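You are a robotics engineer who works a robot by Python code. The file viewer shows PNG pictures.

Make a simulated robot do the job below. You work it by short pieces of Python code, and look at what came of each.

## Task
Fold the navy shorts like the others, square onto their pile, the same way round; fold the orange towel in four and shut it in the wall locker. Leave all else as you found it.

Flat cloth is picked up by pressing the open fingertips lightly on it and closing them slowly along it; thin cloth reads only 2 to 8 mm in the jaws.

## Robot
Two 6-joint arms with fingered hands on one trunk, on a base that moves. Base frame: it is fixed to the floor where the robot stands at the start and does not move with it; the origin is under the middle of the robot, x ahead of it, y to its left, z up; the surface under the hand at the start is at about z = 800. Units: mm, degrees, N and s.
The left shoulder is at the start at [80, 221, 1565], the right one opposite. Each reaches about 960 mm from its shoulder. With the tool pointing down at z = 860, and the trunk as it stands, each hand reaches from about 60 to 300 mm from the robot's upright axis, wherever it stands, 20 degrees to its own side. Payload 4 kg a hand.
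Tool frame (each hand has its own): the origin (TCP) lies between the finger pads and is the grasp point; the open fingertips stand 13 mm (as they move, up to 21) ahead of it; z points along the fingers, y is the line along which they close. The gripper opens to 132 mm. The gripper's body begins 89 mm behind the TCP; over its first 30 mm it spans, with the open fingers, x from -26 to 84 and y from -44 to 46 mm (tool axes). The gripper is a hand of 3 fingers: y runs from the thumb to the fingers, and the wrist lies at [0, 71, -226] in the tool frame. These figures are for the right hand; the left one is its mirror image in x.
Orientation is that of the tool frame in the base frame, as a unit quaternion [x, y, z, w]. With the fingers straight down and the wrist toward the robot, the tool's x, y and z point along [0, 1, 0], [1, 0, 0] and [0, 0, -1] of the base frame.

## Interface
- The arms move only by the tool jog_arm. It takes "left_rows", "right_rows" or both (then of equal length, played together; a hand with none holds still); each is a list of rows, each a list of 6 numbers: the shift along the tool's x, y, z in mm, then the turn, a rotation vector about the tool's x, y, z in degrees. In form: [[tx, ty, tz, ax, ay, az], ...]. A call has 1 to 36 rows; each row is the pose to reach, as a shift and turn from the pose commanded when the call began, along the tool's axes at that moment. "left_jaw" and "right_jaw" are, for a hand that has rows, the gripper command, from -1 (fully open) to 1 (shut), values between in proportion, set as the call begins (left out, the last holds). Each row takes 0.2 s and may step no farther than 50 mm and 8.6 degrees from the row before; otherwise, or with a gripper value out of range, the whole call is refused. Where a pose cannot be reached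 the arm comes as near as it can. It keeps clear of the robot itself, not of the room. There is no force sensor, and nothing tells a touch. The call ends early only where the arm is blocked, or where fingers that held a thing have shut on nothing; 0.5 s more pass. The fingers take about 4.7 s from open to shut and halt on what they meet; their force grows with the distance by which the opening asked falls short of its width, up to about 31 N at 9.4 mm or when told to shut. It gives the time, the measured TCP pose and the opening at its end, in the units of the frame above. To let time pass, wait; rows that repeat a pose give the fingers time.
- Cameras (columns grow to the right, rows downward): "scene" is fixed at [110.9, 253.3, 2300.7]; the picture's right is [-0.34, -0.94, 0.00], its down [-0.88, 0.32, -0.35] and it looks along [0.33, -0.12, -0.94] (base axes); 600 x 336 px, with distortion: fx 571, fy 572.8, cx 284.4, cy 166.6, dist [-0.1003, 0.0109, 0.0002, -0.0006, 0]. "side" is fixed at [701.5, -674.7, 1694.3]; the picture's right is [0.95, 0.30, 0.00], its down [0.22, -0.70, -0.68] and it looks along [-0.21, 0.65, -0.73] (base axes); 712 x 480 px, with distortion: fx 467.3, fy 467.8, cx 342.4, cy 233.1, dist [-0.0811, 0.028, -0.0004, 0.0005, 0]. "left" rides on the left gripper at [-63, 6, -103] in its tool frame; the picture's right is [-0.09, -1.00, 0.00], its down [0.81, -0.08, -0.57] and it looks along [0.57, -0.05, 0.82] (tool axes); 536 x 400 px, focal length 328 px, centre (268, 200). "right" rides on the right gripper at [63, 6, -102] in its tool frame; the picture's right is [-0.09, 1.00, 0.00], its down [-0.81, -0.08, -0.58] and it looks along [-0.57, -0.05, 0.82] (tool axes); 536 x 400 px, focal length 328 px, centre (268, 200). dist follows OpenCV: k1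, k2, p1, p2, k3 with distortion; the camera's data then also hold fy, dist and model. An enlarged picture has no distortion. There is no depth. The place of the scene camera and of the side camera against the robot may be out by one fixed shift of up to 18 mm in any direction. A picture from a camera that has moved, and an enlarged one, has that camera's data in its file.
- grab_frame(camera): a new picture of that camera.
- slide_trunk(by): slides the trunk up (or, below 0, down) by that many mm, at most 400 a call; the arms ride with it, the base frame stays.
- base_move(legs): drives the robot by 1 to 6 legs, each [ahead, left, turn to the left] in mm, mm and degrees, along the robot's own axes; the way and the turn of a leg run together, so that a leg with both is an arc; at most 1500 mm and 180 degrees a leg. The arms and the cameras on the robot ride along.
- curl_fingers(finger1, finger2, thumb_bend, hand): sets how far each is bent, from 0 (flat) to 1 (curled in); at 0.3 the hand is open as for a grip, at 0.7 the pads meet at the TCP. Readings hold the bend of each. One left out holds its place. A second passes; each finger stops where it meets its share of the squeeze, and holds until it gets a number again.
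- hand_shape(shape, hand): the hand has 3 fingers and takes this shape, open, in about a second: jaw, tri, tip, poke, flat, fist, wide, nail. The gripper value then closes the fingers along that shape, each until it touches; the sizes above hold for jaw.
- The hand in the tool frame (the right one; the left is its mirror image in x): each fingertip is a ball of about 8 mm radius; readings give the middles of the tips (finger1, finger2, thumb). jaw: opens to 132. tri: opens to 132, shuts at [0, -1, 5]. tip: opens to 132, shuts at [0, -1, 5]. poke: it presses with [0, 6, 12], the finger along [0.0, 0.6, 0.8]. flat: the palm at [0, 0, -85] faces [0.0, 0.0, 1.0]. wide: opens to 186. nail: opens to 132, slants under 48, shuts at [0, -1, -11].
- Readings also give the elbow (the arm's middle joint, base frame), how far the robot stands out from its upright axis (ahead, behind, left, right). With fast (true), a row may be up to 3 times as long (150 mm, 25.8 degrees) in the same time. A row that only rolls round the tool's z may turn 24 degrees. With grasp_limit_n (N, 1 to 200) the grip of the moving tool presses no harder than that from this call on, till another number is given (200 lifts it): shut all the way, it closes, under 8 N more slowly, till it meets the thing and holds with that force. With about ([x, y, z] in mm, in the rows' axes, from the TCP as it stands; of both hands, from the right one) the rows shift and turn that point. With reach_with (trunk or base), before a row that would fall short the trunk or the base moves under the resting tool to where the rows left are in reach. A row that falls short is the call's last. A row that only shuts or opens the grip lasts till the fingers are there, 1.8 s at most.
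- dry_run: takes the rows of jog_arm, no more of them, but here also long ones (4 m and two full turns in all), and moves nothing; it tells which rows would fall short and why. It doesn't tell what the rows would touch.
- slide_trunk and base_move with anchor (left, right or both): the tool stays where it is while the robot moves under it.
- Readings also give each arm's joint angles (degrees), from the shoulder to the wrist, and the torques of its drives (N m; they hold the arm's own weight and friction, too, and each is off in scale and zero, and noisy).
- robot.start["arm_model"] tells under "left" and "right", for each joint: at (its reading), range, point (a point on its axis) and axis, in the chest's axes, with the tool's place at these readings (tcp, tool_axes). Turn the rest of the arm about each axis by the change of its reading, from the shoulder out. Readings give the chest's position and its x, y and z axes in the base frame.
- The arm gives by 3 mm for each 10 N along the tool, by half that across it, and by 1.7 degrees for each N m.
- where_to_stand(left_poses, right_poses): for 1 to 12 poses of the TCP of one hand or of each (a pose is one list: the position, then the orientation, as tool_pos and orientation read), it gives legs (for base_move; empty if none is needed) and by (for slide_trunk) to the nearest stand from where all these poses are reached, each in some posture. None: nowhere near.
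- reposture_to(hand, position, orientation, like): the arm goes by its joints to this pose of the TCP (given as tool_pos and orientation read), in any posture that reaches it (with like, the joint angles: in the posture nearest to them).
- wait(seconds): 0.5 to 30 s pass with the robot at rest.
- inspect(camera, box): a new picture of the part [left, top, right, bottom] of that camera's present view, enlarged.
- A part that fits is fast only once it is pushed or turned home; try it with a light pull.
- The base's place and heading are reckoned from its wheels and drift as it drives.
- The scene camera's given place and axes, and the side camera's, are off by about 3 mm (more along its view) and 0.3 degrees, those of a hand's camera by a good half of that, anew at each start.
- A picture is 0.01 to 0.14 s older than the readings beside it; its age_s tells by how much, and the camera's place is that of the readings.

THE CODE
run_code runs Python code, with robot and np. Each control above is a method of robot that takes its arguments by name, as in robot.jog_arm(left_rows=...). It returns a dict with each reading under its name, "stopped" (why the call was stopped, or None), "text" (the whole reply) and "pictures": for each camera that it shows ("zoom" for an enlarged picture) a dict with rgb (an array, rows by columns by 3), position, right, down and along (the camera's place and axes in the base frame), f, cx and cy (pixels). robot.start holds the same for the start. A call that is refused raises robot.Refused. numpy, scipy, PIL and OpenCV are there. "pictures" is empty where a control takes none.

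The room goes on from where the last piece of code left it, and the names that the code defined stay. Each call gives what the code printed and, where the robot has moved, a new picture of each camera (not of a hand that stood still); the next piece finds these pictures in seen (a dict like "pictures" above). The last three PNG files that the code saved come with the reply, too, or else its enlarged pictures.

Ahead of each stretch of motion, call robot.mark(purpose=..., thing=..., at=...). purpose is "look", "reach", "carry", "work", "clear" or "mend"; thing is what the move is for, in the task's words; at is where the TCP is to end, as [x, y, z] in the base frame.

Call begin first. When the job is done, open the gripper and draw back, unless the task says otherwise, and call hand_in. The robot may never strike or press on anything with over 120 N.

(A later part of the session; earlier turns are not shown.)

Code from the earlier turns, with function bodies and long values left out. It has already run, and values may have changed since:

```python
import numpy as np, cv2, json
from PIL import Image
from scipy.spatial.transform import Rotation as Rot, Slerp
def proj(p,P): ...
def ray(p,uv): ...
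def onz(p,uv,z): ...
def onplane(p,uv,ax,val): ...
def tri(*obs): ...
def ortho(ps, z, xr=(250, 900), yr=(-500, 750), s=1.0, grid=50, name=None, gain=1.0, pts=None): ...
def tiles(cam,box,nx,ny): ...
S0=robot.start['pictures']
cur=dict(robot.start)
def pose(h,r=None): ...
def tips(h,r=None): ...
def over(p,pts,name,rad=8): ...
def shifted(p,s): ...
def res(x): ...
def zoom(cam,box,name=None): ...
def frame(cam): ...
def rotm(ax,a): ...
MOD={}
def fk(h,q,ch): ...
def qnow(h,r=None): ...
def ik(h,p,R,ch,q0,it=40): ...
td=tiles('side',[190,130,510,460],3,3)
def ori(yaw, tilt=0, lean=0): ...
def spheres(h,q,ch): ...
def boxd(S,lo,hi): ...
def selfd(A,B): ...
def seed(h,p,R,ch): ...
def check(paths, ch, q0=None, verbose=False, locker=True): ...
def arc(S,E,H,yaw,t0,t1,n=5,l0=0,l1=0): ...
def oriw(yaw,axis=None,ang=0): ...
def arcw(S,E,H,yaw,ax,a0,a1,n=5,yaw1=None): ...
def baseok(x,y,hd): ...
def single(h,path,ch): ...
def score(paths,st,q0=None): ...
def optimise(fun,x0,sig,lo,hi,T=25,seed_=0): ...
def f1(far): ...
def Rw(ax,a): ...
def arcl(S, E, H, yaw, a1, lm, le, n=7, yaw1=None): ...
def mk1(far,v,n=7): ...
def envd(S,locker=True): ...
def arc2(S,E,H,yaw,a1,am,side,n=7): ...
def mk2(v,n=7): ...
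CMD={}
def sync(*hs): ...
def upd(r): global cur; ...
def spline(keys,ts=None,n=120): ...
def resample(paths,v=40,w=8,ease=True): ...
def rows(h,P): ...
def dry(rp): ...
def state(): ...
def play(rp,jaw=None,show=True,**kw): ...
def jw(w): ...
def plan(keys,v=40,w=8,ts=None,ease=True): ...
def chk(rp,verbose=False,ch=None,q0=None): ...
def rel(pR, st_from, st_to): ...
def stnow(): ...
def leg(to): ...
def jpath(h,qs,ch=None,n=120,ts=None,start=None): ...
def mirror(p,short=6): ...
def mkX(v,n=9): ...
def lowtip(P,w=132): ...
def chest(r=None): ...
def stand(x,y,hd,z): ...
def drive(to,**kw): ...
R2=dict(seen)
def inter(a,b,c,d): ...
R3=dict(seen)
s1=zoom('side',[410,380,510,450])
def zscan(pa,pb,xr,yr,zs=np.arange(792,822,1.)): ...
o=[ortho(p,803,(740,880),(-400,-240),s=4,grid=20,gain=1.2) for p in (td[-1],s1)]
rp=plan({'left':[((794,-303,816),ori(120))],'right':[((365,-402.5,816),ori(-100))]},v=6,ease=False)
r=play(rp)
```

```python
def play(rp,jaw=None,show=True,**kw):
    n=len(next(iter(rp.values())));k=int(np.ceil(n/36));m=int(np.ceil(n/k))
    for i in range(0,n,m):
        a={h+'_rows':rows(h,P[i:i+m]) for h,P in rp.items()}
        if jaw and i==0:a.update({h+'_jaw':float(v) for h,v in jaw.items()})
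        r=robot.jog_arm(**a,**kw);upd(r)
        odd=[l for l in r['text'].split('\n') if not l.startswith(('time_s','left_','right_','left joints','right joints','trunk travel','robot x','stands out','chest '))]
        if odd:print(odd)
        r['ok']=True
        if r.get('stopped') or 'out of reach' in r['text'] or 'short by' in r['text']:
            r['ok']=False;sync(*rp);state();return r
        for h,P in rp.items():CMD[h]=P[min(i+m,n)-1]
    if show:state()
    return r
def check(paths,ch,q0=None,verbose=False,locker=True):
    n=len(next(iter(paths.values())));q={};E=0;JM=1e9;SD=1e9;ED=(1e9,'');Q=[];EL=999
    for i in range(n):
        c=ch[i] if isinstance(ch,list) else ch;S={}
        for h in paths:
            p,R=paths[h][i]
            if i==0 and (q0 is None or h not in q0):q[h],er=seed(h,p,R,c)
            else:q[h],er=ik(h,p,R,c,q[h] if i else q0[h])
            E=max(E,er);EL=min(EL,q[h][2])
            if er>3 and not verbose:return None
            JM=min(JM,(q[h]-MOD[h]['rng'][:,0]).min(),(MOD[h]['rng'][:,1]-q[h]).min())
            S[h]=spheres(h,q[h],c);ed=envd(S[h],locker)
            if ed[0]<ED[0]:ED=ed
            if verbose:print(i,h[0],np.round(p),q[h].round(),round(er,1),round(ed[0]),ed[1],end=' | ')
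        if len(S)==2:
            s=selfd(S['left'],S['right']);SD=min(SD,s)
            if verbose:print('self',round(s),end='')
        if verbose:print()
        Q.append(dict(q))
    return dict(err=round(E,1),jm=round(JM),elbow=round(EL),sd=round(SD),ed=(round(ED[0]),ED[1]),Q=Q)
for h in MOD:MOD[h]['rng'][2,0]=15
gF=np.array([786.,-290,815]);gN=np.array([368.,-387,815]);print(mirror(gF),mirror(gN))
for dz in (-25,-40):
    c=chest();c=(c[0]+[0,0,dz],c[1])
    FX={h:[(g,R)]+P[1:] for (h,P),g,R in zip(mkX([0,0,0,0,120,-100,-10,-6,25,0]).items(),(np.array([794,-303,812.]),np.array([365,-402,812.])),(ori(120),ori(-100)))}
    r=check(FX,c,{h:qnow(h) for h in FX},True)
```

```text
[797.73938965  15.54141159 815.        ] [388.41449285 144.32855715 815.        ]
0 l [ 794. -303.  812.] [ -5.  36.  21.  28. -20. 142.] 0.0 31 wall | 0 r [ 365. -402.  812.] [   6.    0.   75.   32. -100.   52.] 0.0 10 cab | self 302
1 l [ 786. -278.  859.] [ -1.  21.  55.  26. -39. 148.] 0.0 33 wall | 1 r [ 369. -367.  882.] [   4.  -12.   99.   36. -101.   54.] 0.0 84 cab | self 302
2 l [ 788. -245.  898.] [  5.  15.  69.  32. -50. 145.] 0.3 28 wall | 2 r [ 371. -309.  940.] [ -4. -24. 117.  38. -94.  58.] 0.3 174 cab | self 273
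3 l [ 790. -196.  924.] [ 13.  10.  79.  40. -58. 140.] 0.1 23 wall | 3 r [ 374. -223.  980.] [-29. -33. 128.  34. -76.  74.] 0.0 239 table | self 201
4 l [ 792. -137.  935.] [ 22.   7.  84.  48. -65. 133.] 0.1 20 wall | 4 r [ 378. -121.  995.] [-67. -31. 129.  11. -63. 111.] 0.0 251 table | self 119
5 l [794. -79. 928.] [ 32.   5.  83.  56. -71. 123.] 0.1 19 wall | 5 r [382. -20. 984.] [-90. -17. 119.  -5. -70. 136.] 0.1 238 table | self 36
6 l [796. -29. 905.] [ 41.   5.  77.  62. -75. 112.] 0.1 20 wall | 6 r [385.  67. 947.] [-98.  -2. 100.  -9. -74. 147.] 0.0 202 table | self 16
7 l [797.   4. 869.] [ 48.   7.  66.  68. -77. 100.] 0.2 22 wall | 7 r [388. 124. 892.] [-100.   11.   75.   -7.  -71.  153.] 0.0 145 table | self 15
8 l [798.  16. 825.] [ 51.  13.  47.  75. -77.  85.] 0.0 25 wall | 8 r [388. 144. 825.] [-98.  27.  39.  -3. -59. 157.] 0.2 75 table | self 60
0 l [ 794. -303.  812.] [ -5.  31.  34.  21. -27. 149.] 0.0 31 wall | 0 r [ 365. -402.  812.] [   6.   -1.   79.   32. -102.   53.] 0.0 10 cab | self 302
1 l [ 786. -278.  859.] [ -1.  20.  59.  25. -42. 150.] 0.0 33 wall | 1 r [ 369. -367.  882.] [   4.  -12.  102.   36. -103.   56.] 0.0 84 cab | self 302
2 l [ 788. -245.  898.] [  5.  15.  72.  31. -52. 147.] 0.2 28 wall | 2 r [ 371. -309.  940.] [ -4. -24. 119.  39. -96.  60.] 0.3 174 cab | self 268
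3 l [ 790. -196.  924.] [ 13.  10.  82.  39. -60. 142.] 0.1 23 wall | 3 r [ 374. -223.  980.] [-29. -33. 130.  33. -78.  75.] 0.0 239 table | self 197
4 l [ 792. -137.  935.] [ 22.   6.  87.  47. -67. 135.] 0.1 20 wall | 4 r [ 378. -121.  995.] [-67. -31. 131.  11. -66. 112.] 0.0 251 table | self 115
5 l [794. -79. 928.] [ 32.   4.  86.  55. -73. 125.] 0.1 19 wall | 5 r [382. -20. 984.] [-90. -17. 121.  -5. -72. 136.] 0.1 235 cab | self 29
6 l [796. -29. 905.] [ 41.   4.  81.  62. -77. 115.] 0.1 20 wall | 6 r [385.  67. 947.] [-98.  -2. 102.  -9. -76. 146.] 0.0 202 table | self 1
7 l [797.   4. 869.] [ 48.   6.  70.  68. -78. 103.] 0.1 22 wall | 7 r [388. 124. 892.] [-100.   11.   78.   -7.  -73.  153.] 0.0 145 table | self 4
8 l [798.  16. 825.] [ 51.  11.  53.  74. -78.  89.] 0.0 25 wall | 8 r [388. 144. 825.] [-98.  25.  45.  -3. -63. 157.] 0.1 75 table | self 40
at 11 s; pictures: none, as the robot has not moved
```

```python
def trunk(by,**kw):
    r=robot.slide_trunk(by=by,**kw);upd(r);sync();print(cur['chest position']);state();return r
r=trunk(-28,anchor='both')
rp=plan({'left':[((794,-303,816),ori(120))],'right':[((365,-402.5,816),ori(-100))]},v=6,ease=False)
r=play(rp);print(cur['left_fingertips'],cur['right_fingertips'],cur['left_bend'],cur['right_bend'])
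```

```text
[191.7, 8.4, 1536.8]
left [ 791.7 -300.6  832.2] err [0. 0. 0.] 0.0 w 37.8 q [ -4.  28.  40.  20. -30. 152.] tipz [818.7 819.6 820.8] tq [2.50e-01 1.84e+01 6.73e+00 2.00e-01 6.90e-01 1.00e-02]
right [ 363.9 -401.5  823.5] err [0. 0. 0.] 0.0 w 36.5 q [   6.   -1.   78.   32. -102.   53.] tipz [810.7 810.  811.5] tq [ 0.89  8.92  5.16  0.36 -0.32 -0.25]
left [ 794.9 -303.5  816.3] err [ 0.9 -0.5  0.3] 0.6 w 38.2 q [ -5.  34.  26.  23. -23. 147.] tipz [803.3 802.9 804.7] tq [-1.300e-01  2.002e+01  5.470e+00  1.000e-02  9.100e-01  5.000e-02]
right [ 364.5 -402.3  816.3] err [-0.5  0.2  0.3] 0.3 w 36.5 q [   6.   -0.   76.   32. -101.   52.] tipz [803.4 802.8 804.3] tq [ 0.33  8.13  5.12  0.33 -0.23 -0.22]
[[-12.7, 26.5, 5.3], [11.7, 27.3, 5.5], [-0.5, -26.0, 3.4]] [[11.5, 24.9, 4.8], [-12.1, 24.2, 5.5], [0.0, -27.3, 4.0]] [0.59, 0.59, 0.59] [0.6, 0.6, 0.59]
at 14 s; pictures: scene, right, left, side
```

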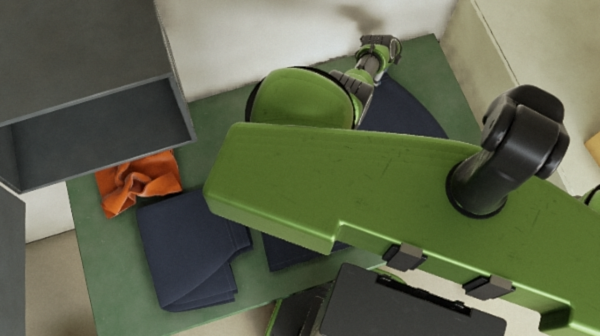

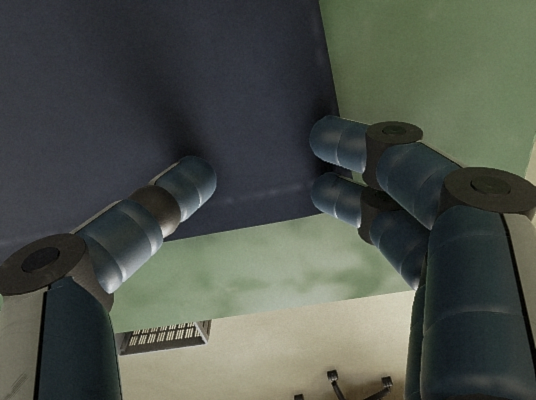

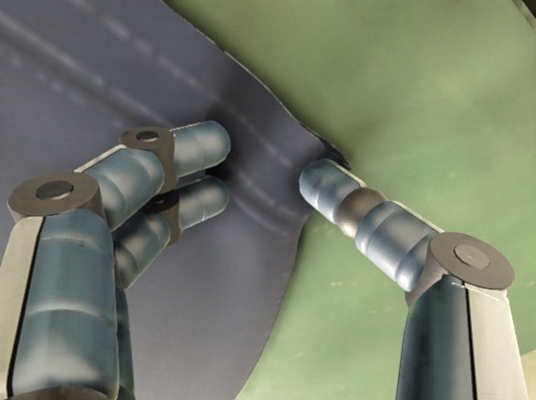

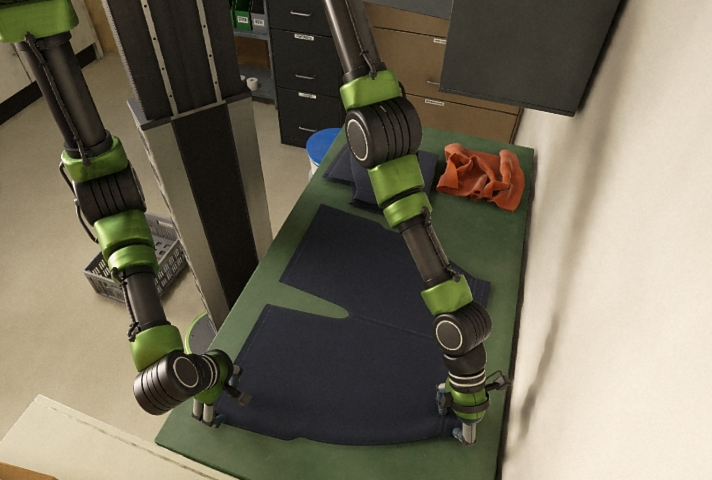

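```python
r=play(plan({'right':[((365,-402.5,813.3),ori(-100))]},v=6,ease=False));print(cur['right_fingertips'])
p=frame('right');Image.fromarray(p['rgb']).save('z1.png')
def pinch(dirs,shift=14,n=7,dz=0,hold=2):
    rp={}
    for h,d in dirs.items():
        p,R=CMD[h];d=np.array(d,float);s=shift[h] if isinstance(shift,dict) else shift
        rp[h]=[(p+(d*s+np.array([0,0,dz]))*min(1,(i+1)/n),R) for i in range(n+hold)]
    return play(rp,jaw={h:1 for h in dirs})
def az(a):return np.array([np.cos(np.radians(a)),np.sin(np.radians(a)),0])
r=pinch({'left':az(120),'right':az(80)},13,6)
print(cur['left_fingertips'],cur['right_fingertips'],cur['left_bend'],cur['right_bend'])
```

```text
left [ 794.8 -303.2  816.4] err [ 0.8 -0.2  0.4] 0.6 w 29.3 q [ -5.  34.  26.  23. -23. 147.] tipz [803.6 803.5 805.3] tq [-0.55 19.25  4.51  0.27  0.66  0.05]
right [ 364.8 -402.5  815.3] err [-0.2  0.   2. ] 0.4 w 36.4 q [   6.    0.   76.   31. -101.   52.] tipz [802.5 801.9 803.2] tq [ 0.26  8.08  4.2   0.1   0.22 -0.38]
[[11.5, 24.9, 4.8], [-12.1, 24.2, 5.5], [0.0, -27.3, 4.0]]
STOPPED stopped in row 6 (left hand): the held thing left the tool; the commanded pose is now the measured one
['stopped in row 6 (left hand): the held thing left the tool; the commanded pose is now the measured one']
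left [ 788.5 -293.7  817.5] err [0. 0. 0.] 0.0 w 0.0 q [ -4.  29.  35.  20. -27. 150.] tipz [805.6 804.8 807.3] tq [-0.97 18.68  5.26  0.31  0.88  0.07]
right [ 368.3 -392.1  816.5] err [0. 0. 0.] 0.0 w 0.4 q [   4.   -1.   77.   32. -100.   53.] tipz [802.2 803.  803.9] tq [ 0.45  7.12  4.12  0.24 -0.17 -0.26]
[[-12.6, 1.3, 4.0], [11.6, 1.9, 4.6], [0.0, -2.4, 2.2]] [[11.8, 7.6, 6.3], [-11.8, 8.7, 5.5], [-0.4, -13.9, 4.6]] [0.72, 0.72, 0.7] [0.7, 0.7, 0.68]
at 17 s; pictures: scene, right, left, side, z1.png
```

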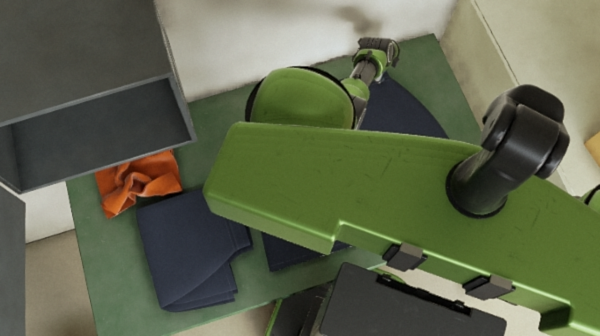

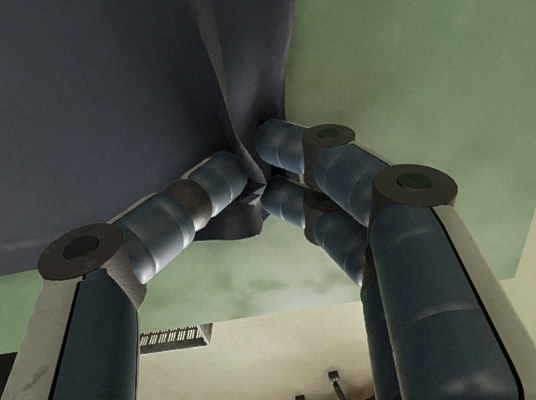

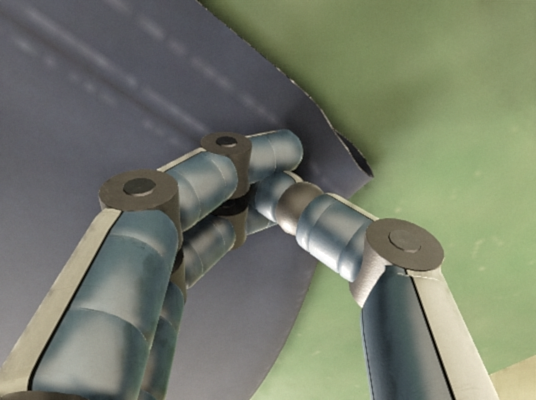

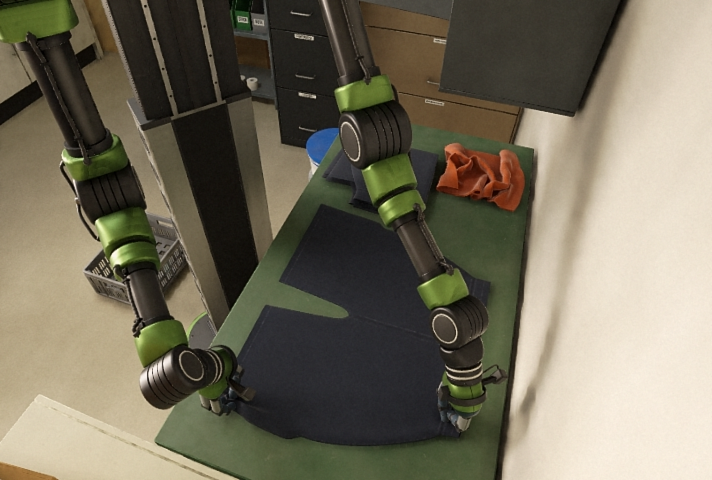

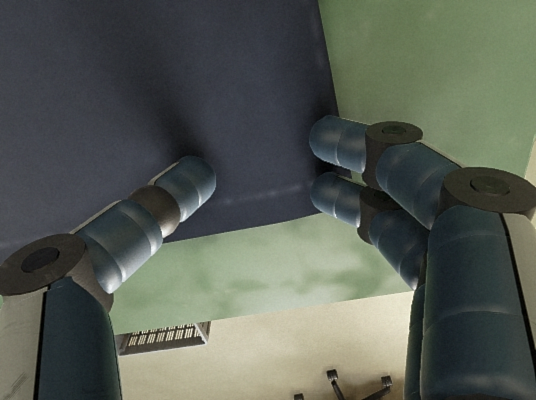

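```python
robot.mark(purpose='mend',thing='navy shorts',at=[790,-311,813])
sync()
RL=ori(118)
rp={'left':[(np.array(p,float),RL) for p in [(788.5,-294,828),(788.5,-296,834),(788.5,-300,835),(789,-304,835),(789,-308,835),(789.5,-311,835),(789.5,-312,834),(789.5,-312,833),(789.5,-312,831),(789.5,-312,828)]]}
dry({'left':rp['left']+[(np.array([789.5,-312,812.]),RL)]})
r=play(rp,jaw={'left':jw(46)});print(cur['left_fingertips'],tips('left').round(1))
```

```text
every row is in reach
left fingertips at the last pose, as now bent (base frame): [[803.0, -312.0, 810.0], [782.0, -323.0, 810.0], [786.0, -306.0, 813.0]]
left [ 790.  -311.6  827.2] err [ 0.5  0.4 -0.8] 0.3 w 45.2 q [ -5.  32.  32.  23. -27. 147.] tipz [814.4 814.  815.3] tq [ 0.46 19.81  5.39  0.28  0.73 -0.13]
right [ 368.7 -392.   816.4] err [ 0.4  0.1 -0.1] 0.1 w 0.0 q [   4.   -1.   77.   32. -100.   53.] tipz [803.4 804.2 804.7] tq [ 0.87  6.87  4.41  0.04 -0.18 -0.24]
[[-11.8, 29.7, 4.9], [12.2, 30.0, 5.3], [0.1, -31.3, 3.8]] [[ 786.3 -279.8  822.4]
 [ 765.  -290.9  822. ]
 [ 804.7 -339.2  823.3]]
at 21 s; pictures: scene, left, side
```

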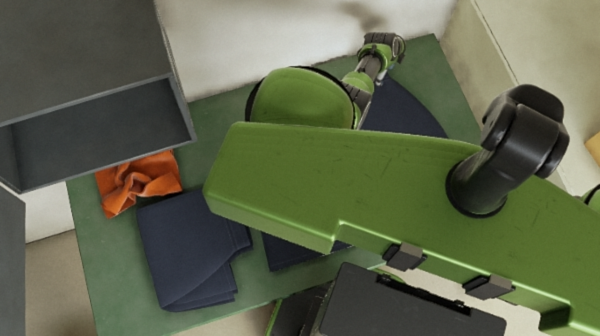

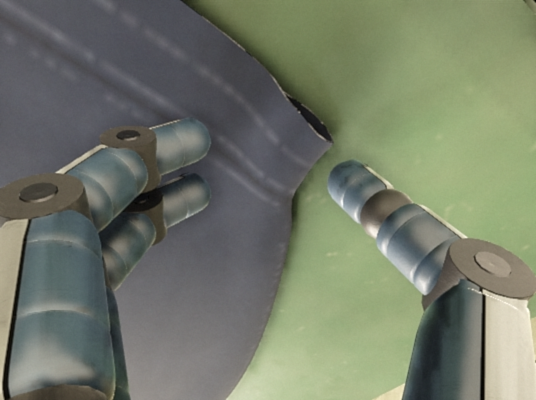

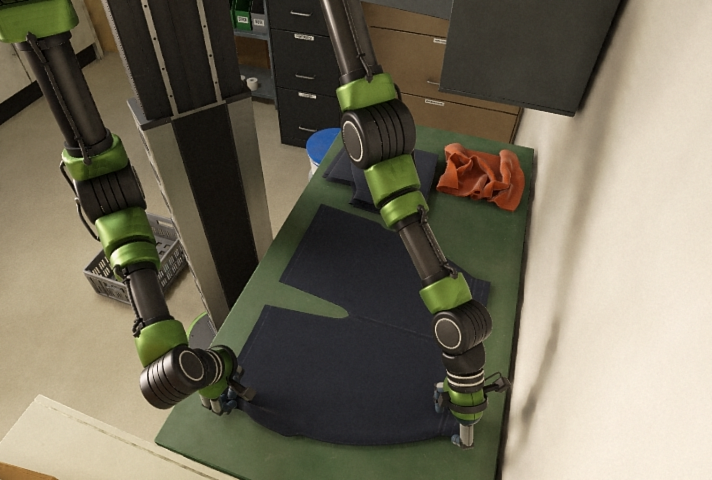

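```python
print('corner',onz(seen['left'],(332,145),810).round(1),onz(seen['left'],(292,200),806).round(1))
RL=ori(118,3)
r=play(plan({'left':[((789,-309.5,812.5),RL)]},v=6,ease=False));print(cur['left_fingertips'],tips('left').round(1))
```

```text
corner [ 808.7 -330.   810. ] [ 775.8 -334.3  806. ]
['left hand out of reach, approached as far as the arm can: row 3 (row 3: the arm is stretched; short by 4.0 mm and 1.0 degrees)']
left [ 789.7 -310.7  815.9] err [0. 0. 0.] 0.0 w 45.2 q [ -6.  42.  11.  32. -18. 137.] tipz [804.2 803.8 802.9] tq [ 0.82 20.38  4.8  -0.03  0.45  0.06]
right [ 368.6 -391.9  816.5] err [0.3 0.2 0. ] 0.1 w 0.0 q [   4.   -1.   77.   32. -100.   53.] tipz [803.5 804.3 804.8] tq [ 0.82  6.82  4.05  0.01 -0.13 -0.23]
[[-11.8, 29.7, 4.9], [12.2, 30.0, 5.3], [0.1, -31.3, 3.8]] [[ 786.  -278.8  812.2]
 [ 764.7 -289.9  811.8]
 [ 804.3 -338.2  810.9]]
at 22 s; pictures: scene, left, side
```

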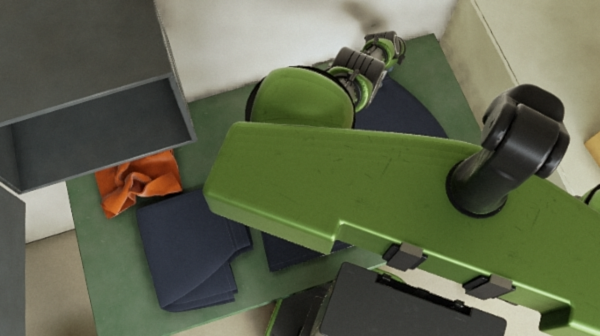

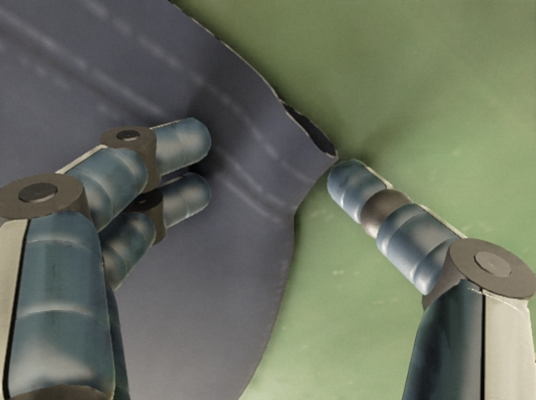

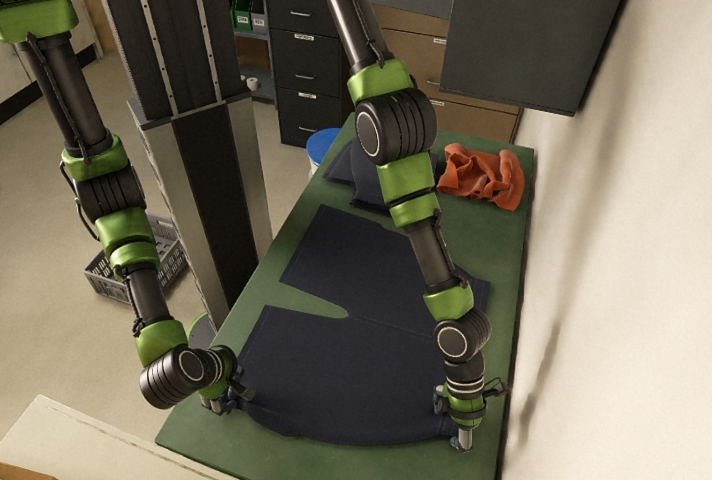

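```python
r=trunk(-12,anchor='both')
rp=plan({'left':[((789,-309.5,812.3),RL)]},v=6,ease=False);dry(rp)
r=play(rp);print(cur['left_fingertips'],tips('left').round(1))
```

```text
[191.3, 8.8, 1531.3]
left [ 790.2 -311.   815.6] err [0. 0. 0.] 0.0 w 46.4 q [ -6.  46.   2.  40. -15. 129.] tipz [803.6 804.5 802.6] tq [-0.13 21.44  4.21  0.17  0.51 -0.06]
right [ 368.6 -392.   816.5] err [0. 0. 0.] 0.0 w 0.0 q [   4.   -1.   79.   32. -101.   54.] tipz [803.5 804.3 804.8] tq [ 0.93  6.78  4.61  0.03 -0.3  -0.18]
every row is in reach
left fingertips at the last pose, as now bent (base frame): [[785.0, -276.0, 808.0], [763.0, -287.0, 808.0], [803.0, -337.0, 806.0]]
left [ 790.7 -311.6  815.6] err [ 1.7 -2.1  3.3] 0.5 w 45.9 q [ -6.  44.   8.  33. -18. 136.] tipz [803.9 803.4 802.5] tq [ 0.69 14.38  1.79 -0.15  0.12  0.  ]
right [ 368.2 -391.8  816.6] err [-0.4  0.2  0.1] 0.0 w 0.0 q [   4.   -1.   79.   32. -101.   54.] tipz [803.6 804.4 804.9] tq [ 0.82  7.22  3.82 -0.06 -0.3  -0.16]
[[-11.5, 31.7, 5.1], [12.1, 32.5, 5.7], [0.4, -31.0, 3.7]] [[ 786.1 -278.   811.9]
 [ 764.8 -288.2  811.4]
 [ 804.6 -339.1  810.5]]
at 24 s; pictures: scene, side
```

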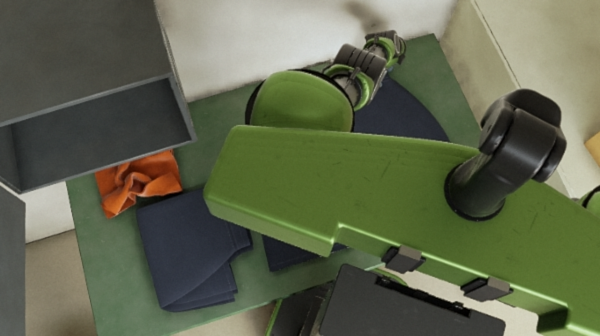

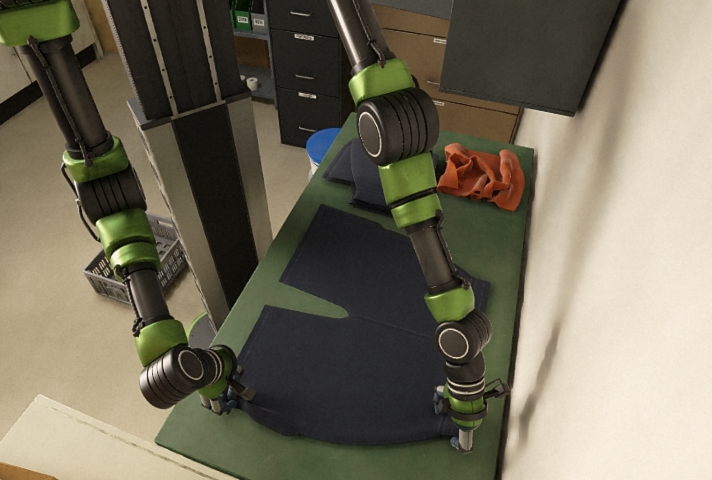

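```python
p0,R0=CMD['left']
test={'left':[(p0+az(118)*15*i/3+[0,0,1],R0) for i in (1,2,3)]+[(p0+az(118)*(15+3*i)+[0,0,12*i],R0) for i in (1,2,3,4)]};dry(test)
r=pinch({'left':az(118)},15,8,dz=0.7,hold=3)
print(cur['left_fingertips'],cur['left_bend'])
```

```text
every row is in reach
left fingertips at the last pose, as now bent (base frame): [[771.0, -251.0, 856.0], [750.0, -262.0, 856.0], [790.0, -312.0, 854.0]]
left [ 782.1 -295.7  815.7] err [0.1 0.6 2.7] 0.4 w 0.7 q [ -5.  31.  33.  20. -30. 149.] tipz [803.5 803.6 803.3] tq [ 0.83 16.52  4.46  0.13  0.93 -0.03]
right [ 368.4 -391.8  816.6] err [-0.2  0.2  0.1] 0.0 w 0.0 q [   4.   -1.   78.   32. -101.   54.] tipz [803.6 804.4 804.9] tq [ 1.03  6.49  4.29 -0.05 -0.27 -0.19]
[[-11.6, 9.7, 4.8], [11.7, 9.0, 4.6], [0.0, -7.7, 4.0]] [0.69, 0.69, 0.7]
at 27 s; pictures: scene, left, side
```

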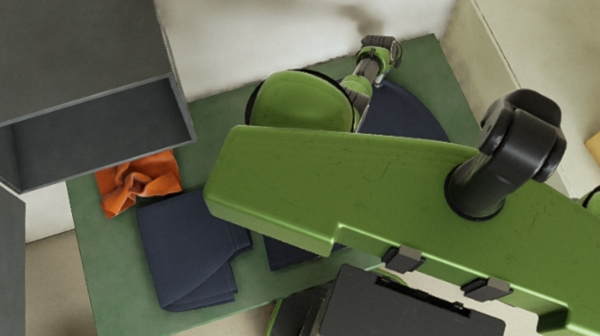

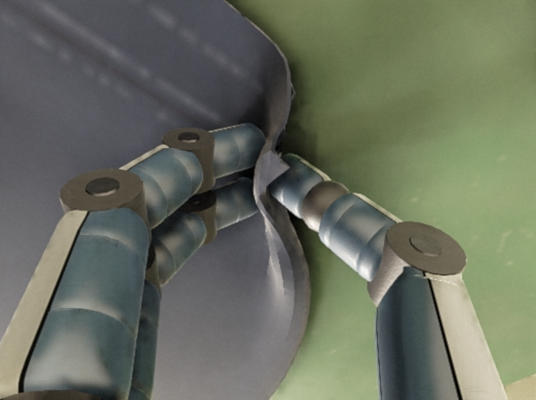

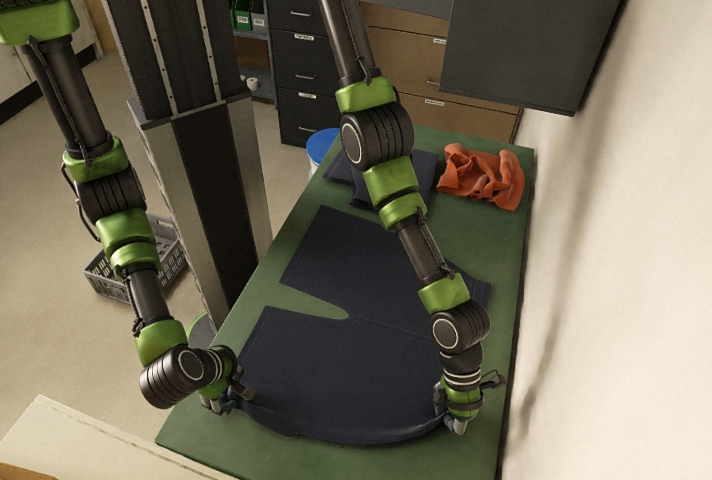

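```python
sync()
gF,RF=CMD['left'];gN,RN=CMD['right']
eF=mirror(gF,2);eF[2]=832;eN=mirror(gN,2);eN[2]=832;print(gF,eF,gN,eN)
def foldarc(S,RS,E,H,a1,lm,le,n=121,RE=None):
    o=[]
    for t in np.linspace(0,1,n):
        s=(1-np.cos(np.pi*t))/2;l=le*t+(lm-le/2)*np.sin(np.pi*t)
        Rb=RS if RE is None else RS*Rot.from_rotvec(t*(RS.inv()*RE).as_rotvec())
        o.append((S+(E-S)*s+np.array([0,0,H*np.sin(np.pi*t)]),Rw('x',a1*t)*Rw('y',-l)*Rb))
    return o
F1={'left':foldarc(gF,RF,eF,120,-38,-10,-6,RE=ori(112)),'right':foldarc(gN,RN,eN,180,-38,25,0)}
print('grip distance',[round(np.linalg.norm(a[0]-b[0])) for a,b in zip(F1['left'][::12],F1['right'][::12])])
full=resample(F1,35,7);chk(full);dry(full)
robot.mark(purpose='work',thing='navy shorts',at=eN.round().tolist())
r=play(resample({h:P[:31] for h,P in F1.items()},25,7))
```

```text
[ 782.1 -295.7  815.7] [794.44182086  25.52090504 832.        ] [ 368.4 -391.8  816.6] [389.33519036 153.08076519 832.        ]
grip distance [425, 424, 421, 418, 415, 414, 415, 418, 421, 424, 425]
rows 22 {'err': 0.2, 'jm': 6, 'elbow': 34, 'sd': -2, 'ed': (18, 'wall')}
every row is in reach
left fingertips at the last pose, as now bent (base frame): [[800.0, 33.0, 814.0], [778.0, 27.0, 822.0], [795.0, 17.0, 829.0]]
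right fingertips at the last pose, as now bent (base frame): [[399.0, 146.0, 830.0], [376.0, 151.0, 827.0], [390.0, 159.0, 821.0]]
left [ 782.7 -248.   899.8] err [-1.2  0.7 -3.1] 0.3 w 0.4 q [  5.  16.  70.  33. -54. 143.] tipz [884.5 888.8 888.3] tq [ 0.19 16.92  6.85  0.52  0.81 -0.02]
right [ 371.1 -311.6  944.9] err [-0.4  0.4 -1.2] 0.2 w 0.0 q [ -5. -24. 119.  38. -96.  59.] tipz [936.3 929.1 931.9] tq [ 1.28  2.32  5.93  0.42  0.16 -0.35]
at 29 s; pictures: scene, right, left, side
```

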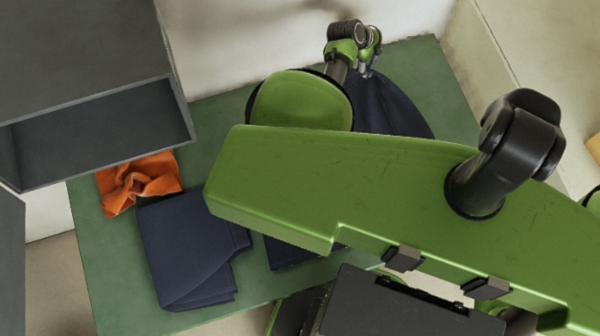

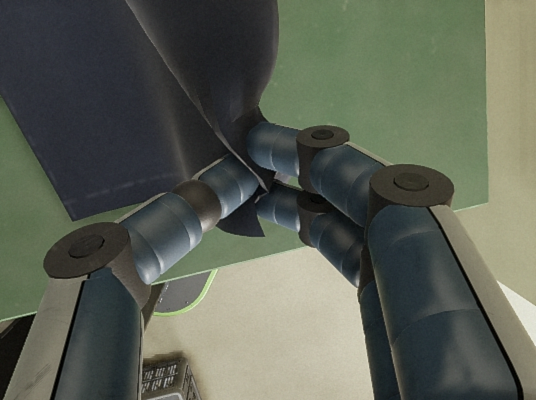

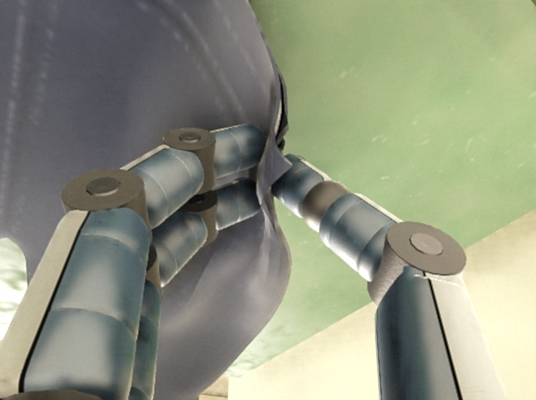

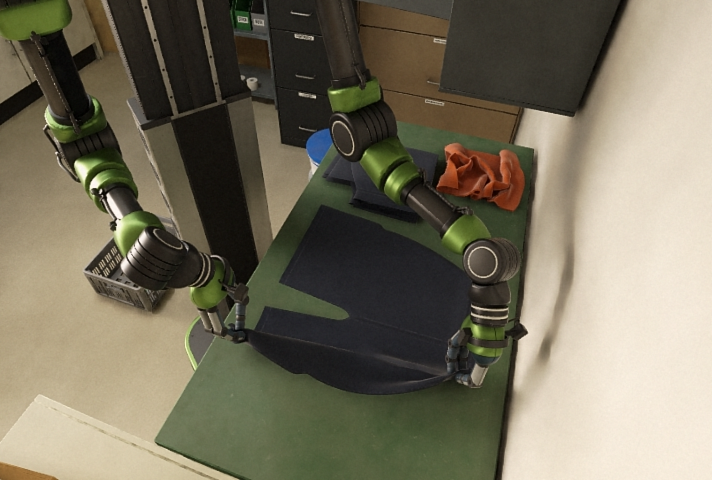

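```python
r=play(resample({h:P[30:103] for h,P in F1.items()},35,7))
z=zoom('side',[250,170,520,380],'z1.png')
```

```text
left [792.4   8.9 881. ] err [-1.4  0.9 -4.6] 0.2 w 0.4 q [ 49.   7.  68.  70. -84.  96.] tipz [860.8 868.9 873. ] tq [-5.100e-01  1.337e+01  5.900e+00  9.900e-01  1.400e-01  1.000e-02]
right [387.2 123.9 911.4] err [-1.   0.5 -1.5] 0.2 w 0.0 q [-101.   11.   79.   -9.  -76.  152.] tipz [904.8 897.5 894.9] tq [ 0.9  13.37  6.29 -0.03  0.18 -0.27]
at 34 s; pictures: scene, right, left, side, z1.png
```

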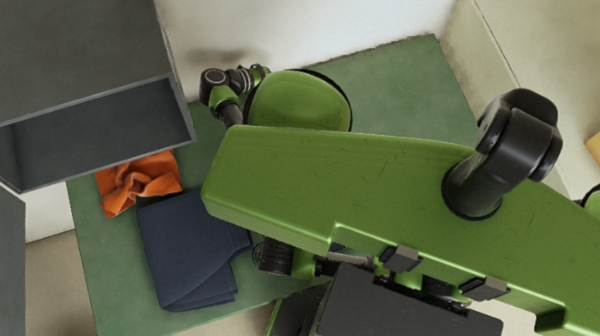

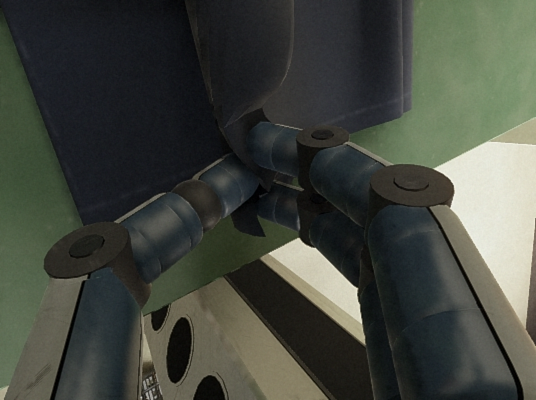

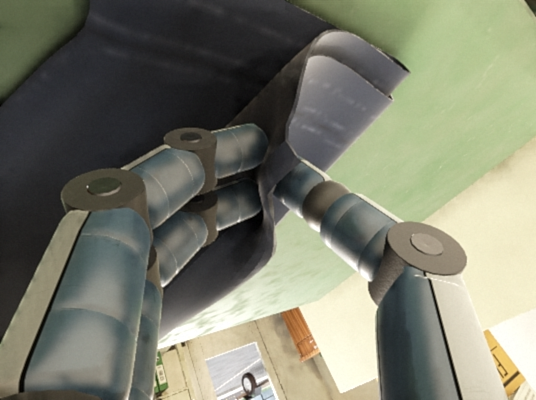

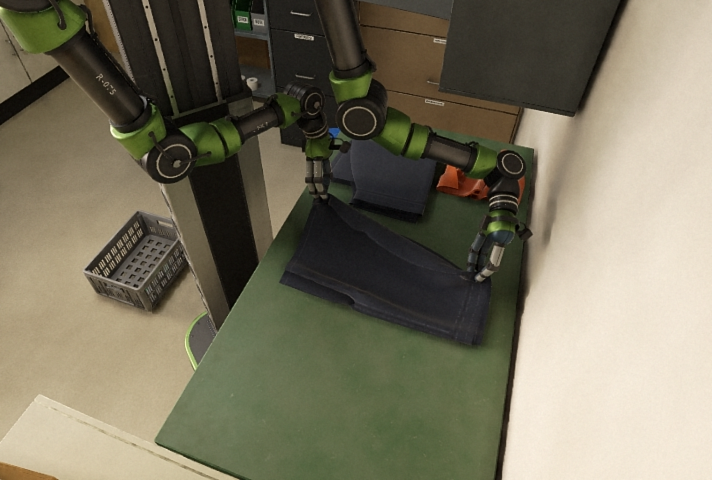

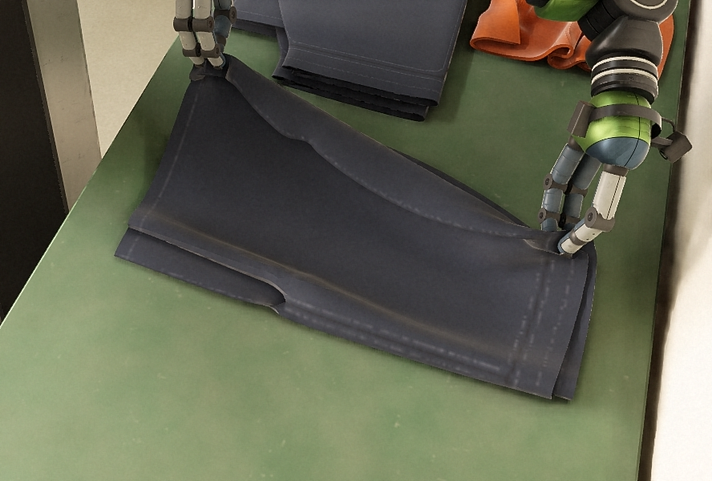

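```python
R4=dict(seen)
ortho([z],810,xr=(280,900),yr=(-220,300),s=1.6,name='o1.png',gain=1.6)
a=ortho([R4['left']],808,xr=(700,880),yr=(-200,120),s=3,grid=20,gain=1.3);b=ortho([R4['right']],804,xr=(280,460),yr=(-160,260),s=3,grid=20,gain=1.6)
Image.fromarray(a).save('z1.png');Image.fromarray(b).save('z2.png')
```

```text
at 34 s; pictures: o1.png, z1.png, z2.png
```

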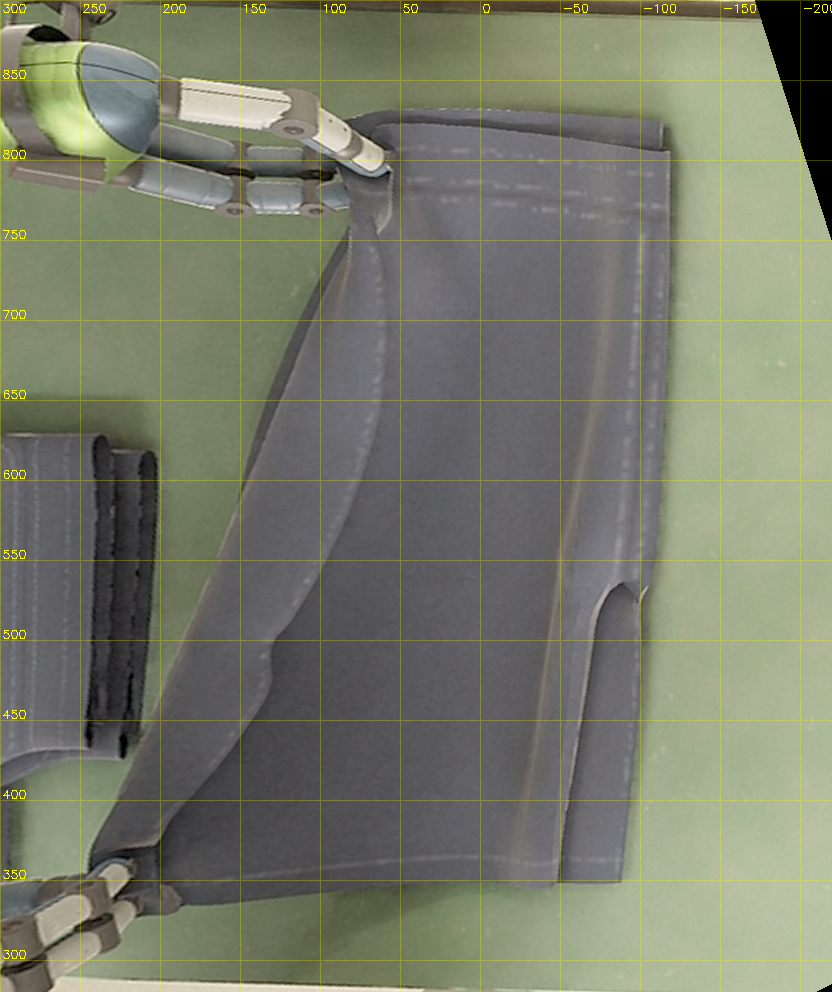

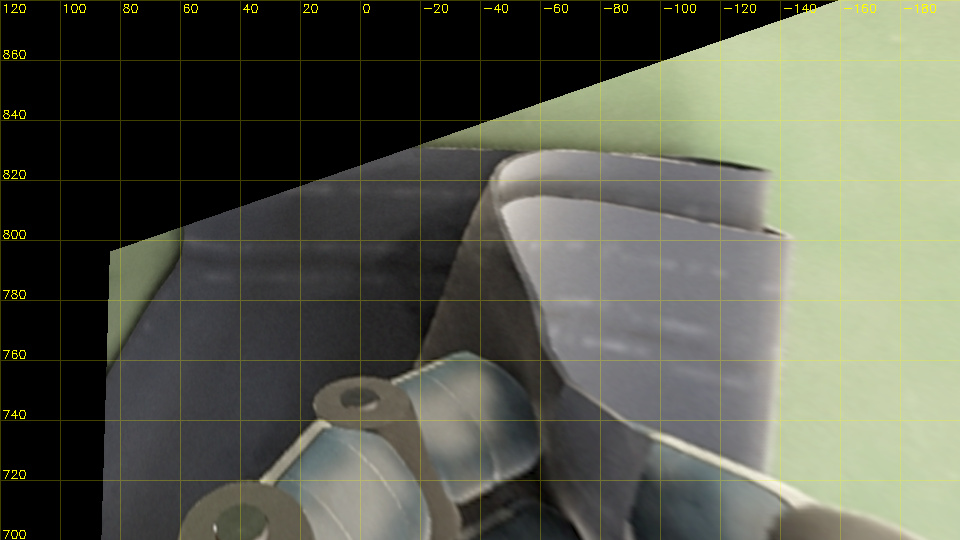

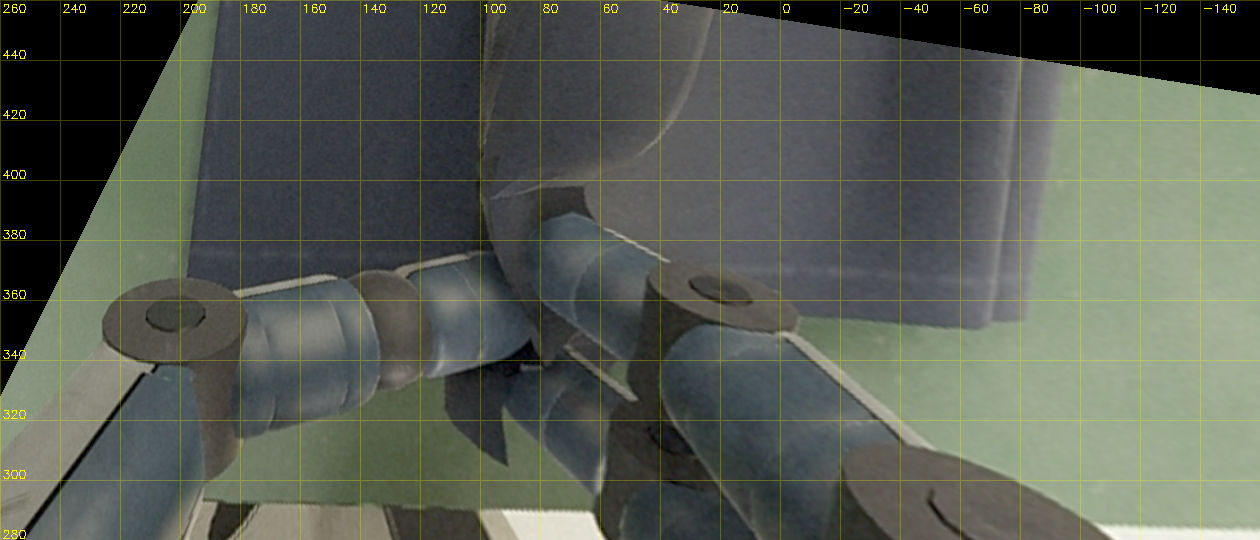

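```python
p1=zoom('side',[345,170,435,230]);p2=zoom('side',[425,295,515,355])
g=lambda im,k=1.8:(255*(im/255.)**(1/k)).astype(np.uint8)
Image.fromarray(cv2.resize(g(p1['rgb']),None,fx=1.8,fy=1.8,interpolation=cv2.INTER_CUBIC)).save('z1.png');Image.fromarray(g(p2['rgb'])).save('z2.png')
Image.fromarray(cv2.resize(g(S0['left']['rgb'][240:340,160:430]),None,fx=4.5,fy=4.5,interpolation=cv2.INTER_CUBIC)).save('z3.png')
```

```text
at 34 s; pictures: z1.png, z2.png, z3.png
```

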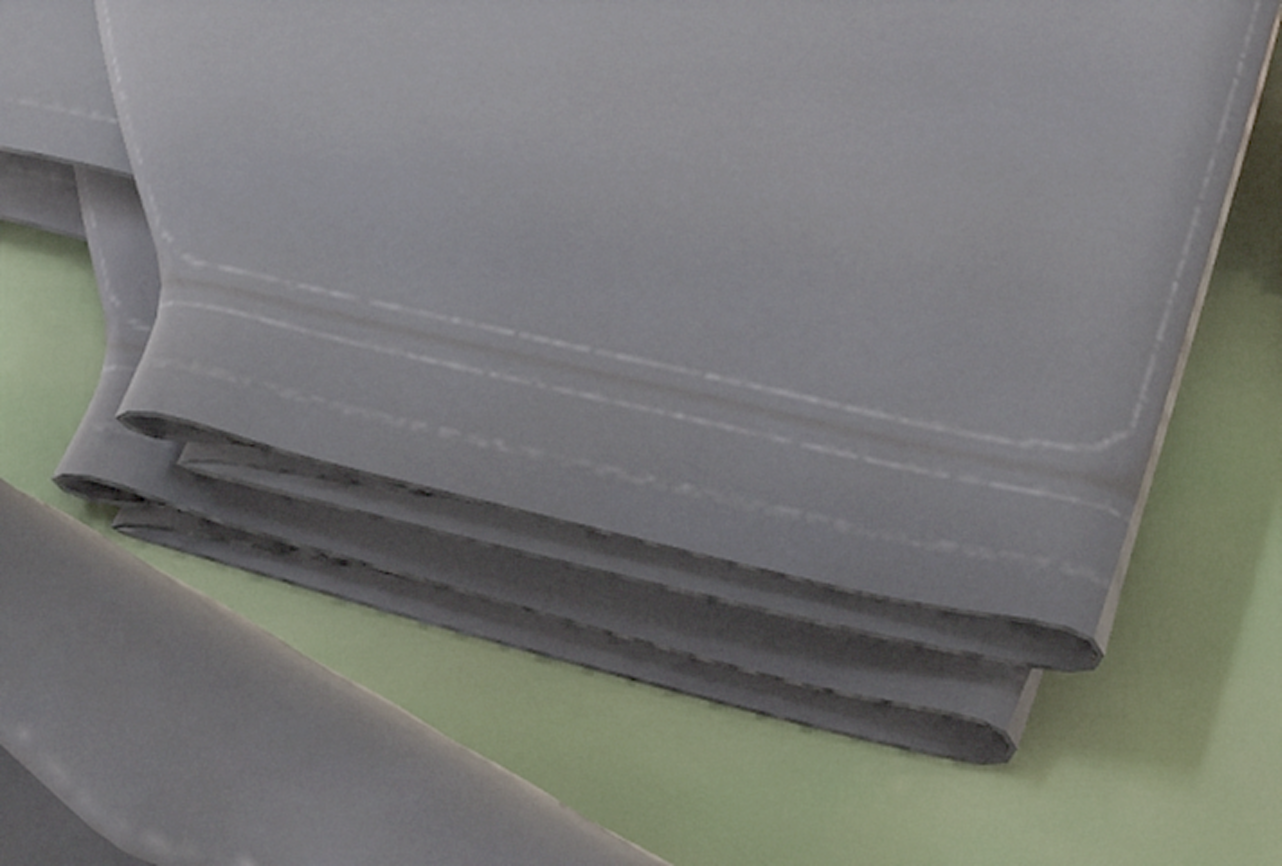

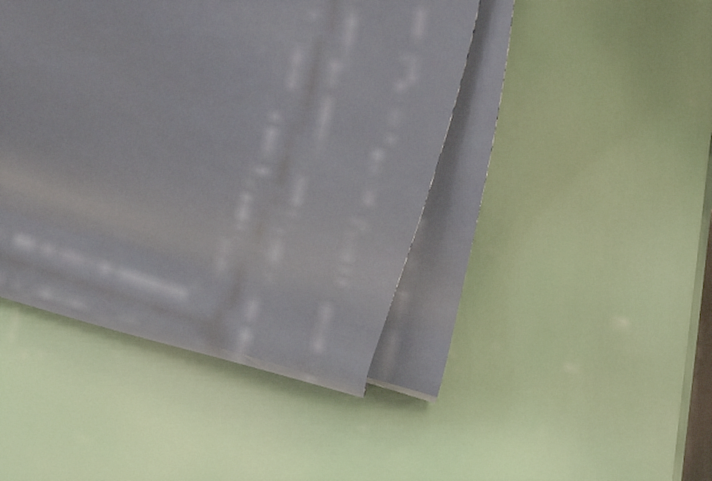

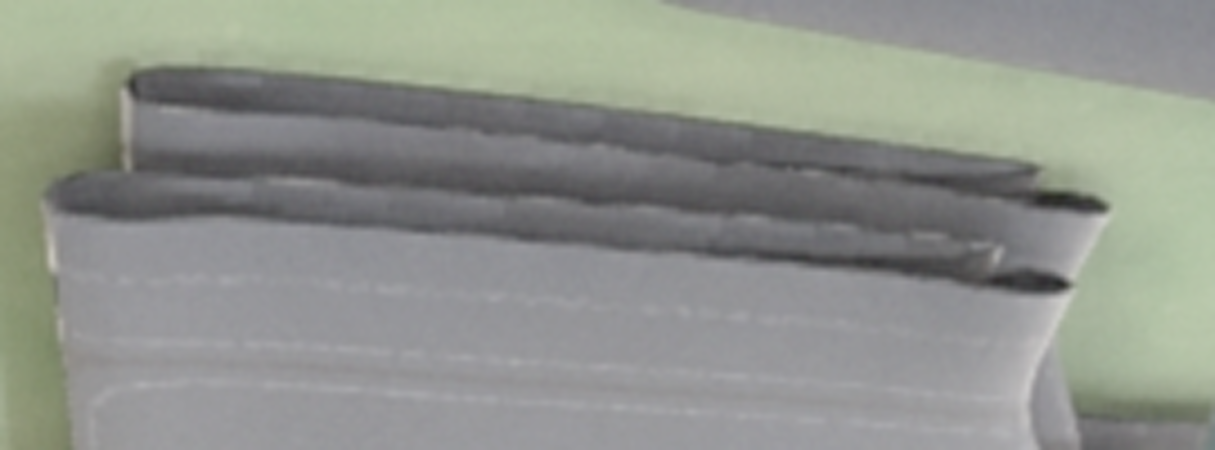

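```python
def arcpt(x,yc,R,ang,z0=810):return np.array([x,yc+R*np.cos(np.radians(ang)),z0+R*np.sin(np.radians(ang))])
ch=chest();qL=qnow('left');qR=qnow('right')
for ang in (35,50,65,80,95):
    pl=arcpt(789,-122,160,ang);pr=arcpt(384,-105,268,ang)
    RLk=Rw('x',-32+ (ang-30)*0.35)*Rw('y',8)*ori(114);ql,el=ik('left',pl,RLk,ch,qL);SL=spheres('left',ql,ch);qL=ql
    res_=[]
    for tl in (-30,-15,0,15,30,45):
        for ln in (0,15,30,45):
            q,er=ik('right',pr,Rw('x',tl)*Rw('y',-ln)*ori(-100),ch,qR)
            if er<1:res_.append((round(selfd(SL,spheres('right',q,ch))),tl,ln,q.round().tolist()))
    res_.sort(reverse=True);print(ang,pl.round(),round(el,1),envd(SL),pr.round(),round(np.linalg.norm(pl-pr)));print('   ',[x[:3] for x in res_[:12]]);print('   ',res_[0])
```

```text
35 [789.   9. 902.] 0.0 (np.float64(26.84390714272172), 'wall') [384. 115. 964.] 423
    [(90, 45, 45), (79, 45, 30), (61, 45, 15), (55, 30, 30), (45, 45, 0), (38, 30, 15), (30, 15, 30), (18, 30, 0), (16, 15, 15), (11, 0, 30), (4, -15, 30), (-4, -30, 15)]
    (90, 45, 45, [-98.0, -23.0, 94.0, 12.0, 27.0, 147.0])
50 [789. -19. 933.] 0.1 (np.float64(26.035934587568022), 'wall') [ 384.   67. 1015.] 422
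    [(59, 45, 45), (51, 45, 30), (50, 30, 45), (43, 45, 15), (43, 15, 45), (40, 30, 30), (36, 45, 0), (30, 30, 15), (27, 15, 30), (24, 0, 45), (15, 30, 0), (9, 15, 15)]
    (59, 45, 45, [-88.0, -31.0, 108.0, -10.0, 21.0, 168.0])
65 [789. -54. 955.] 0.1 (np.float64(25.00814572076888), 'wall') [ 384.    8. 1053.] 421
    [(72, 45, 45), (68, 45, 30), (63, 45, 15), (63, 30, 45), (58, 45, 0), (57, 30, 30), (54, 15, 45), (50, 30, 15), (46, 15, 30), (46, 0, 45), (44, 30, 0), (37, 15, 15)]
    (72, 45, 45, [-70.0, -39.0, 117.0, 128.0, -29.0, 29.0])
80 [789. -94. 968.] 0.1 (np.float64(23.86954103799826), 'wall') [ 384.  -58. 1074.] 420
    [(116, 45, 45), (114, 45, 30), (111, 45, 15), (107, 30, 45), (106, 45, 0), (103, 30, 30), (99, 30, 15), (97, 15, 45), (93, 30, 0), (91, 15, 30), (88, 0, 45), (85, 15, 15)]
    (116, 45, 45, [-37.0, -42.0, 122.0, 105.0, -57.0, 52.0])
95 [ 789. -136.  969.] 0.1 (np.float64(22.676858295365378), 'wall') [ 384. -128. 1077.] 419
    [(169, 45, 45), (168, 45, 30), (166, 45, 15), (162, 45, 0), (160, 30, 45), (157, 30, 30), (154, 30, 15), (151, 15, 45), (149, 30, 0), (146, 15, 30), (141, 0, 45), (140, 15, 15)]
    (169, 45, 45, [-6.0, -38.0, 121.0, 97.0, -87.0, 61.0])
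at 34 s; pictures: none, as the robot has not moved
```

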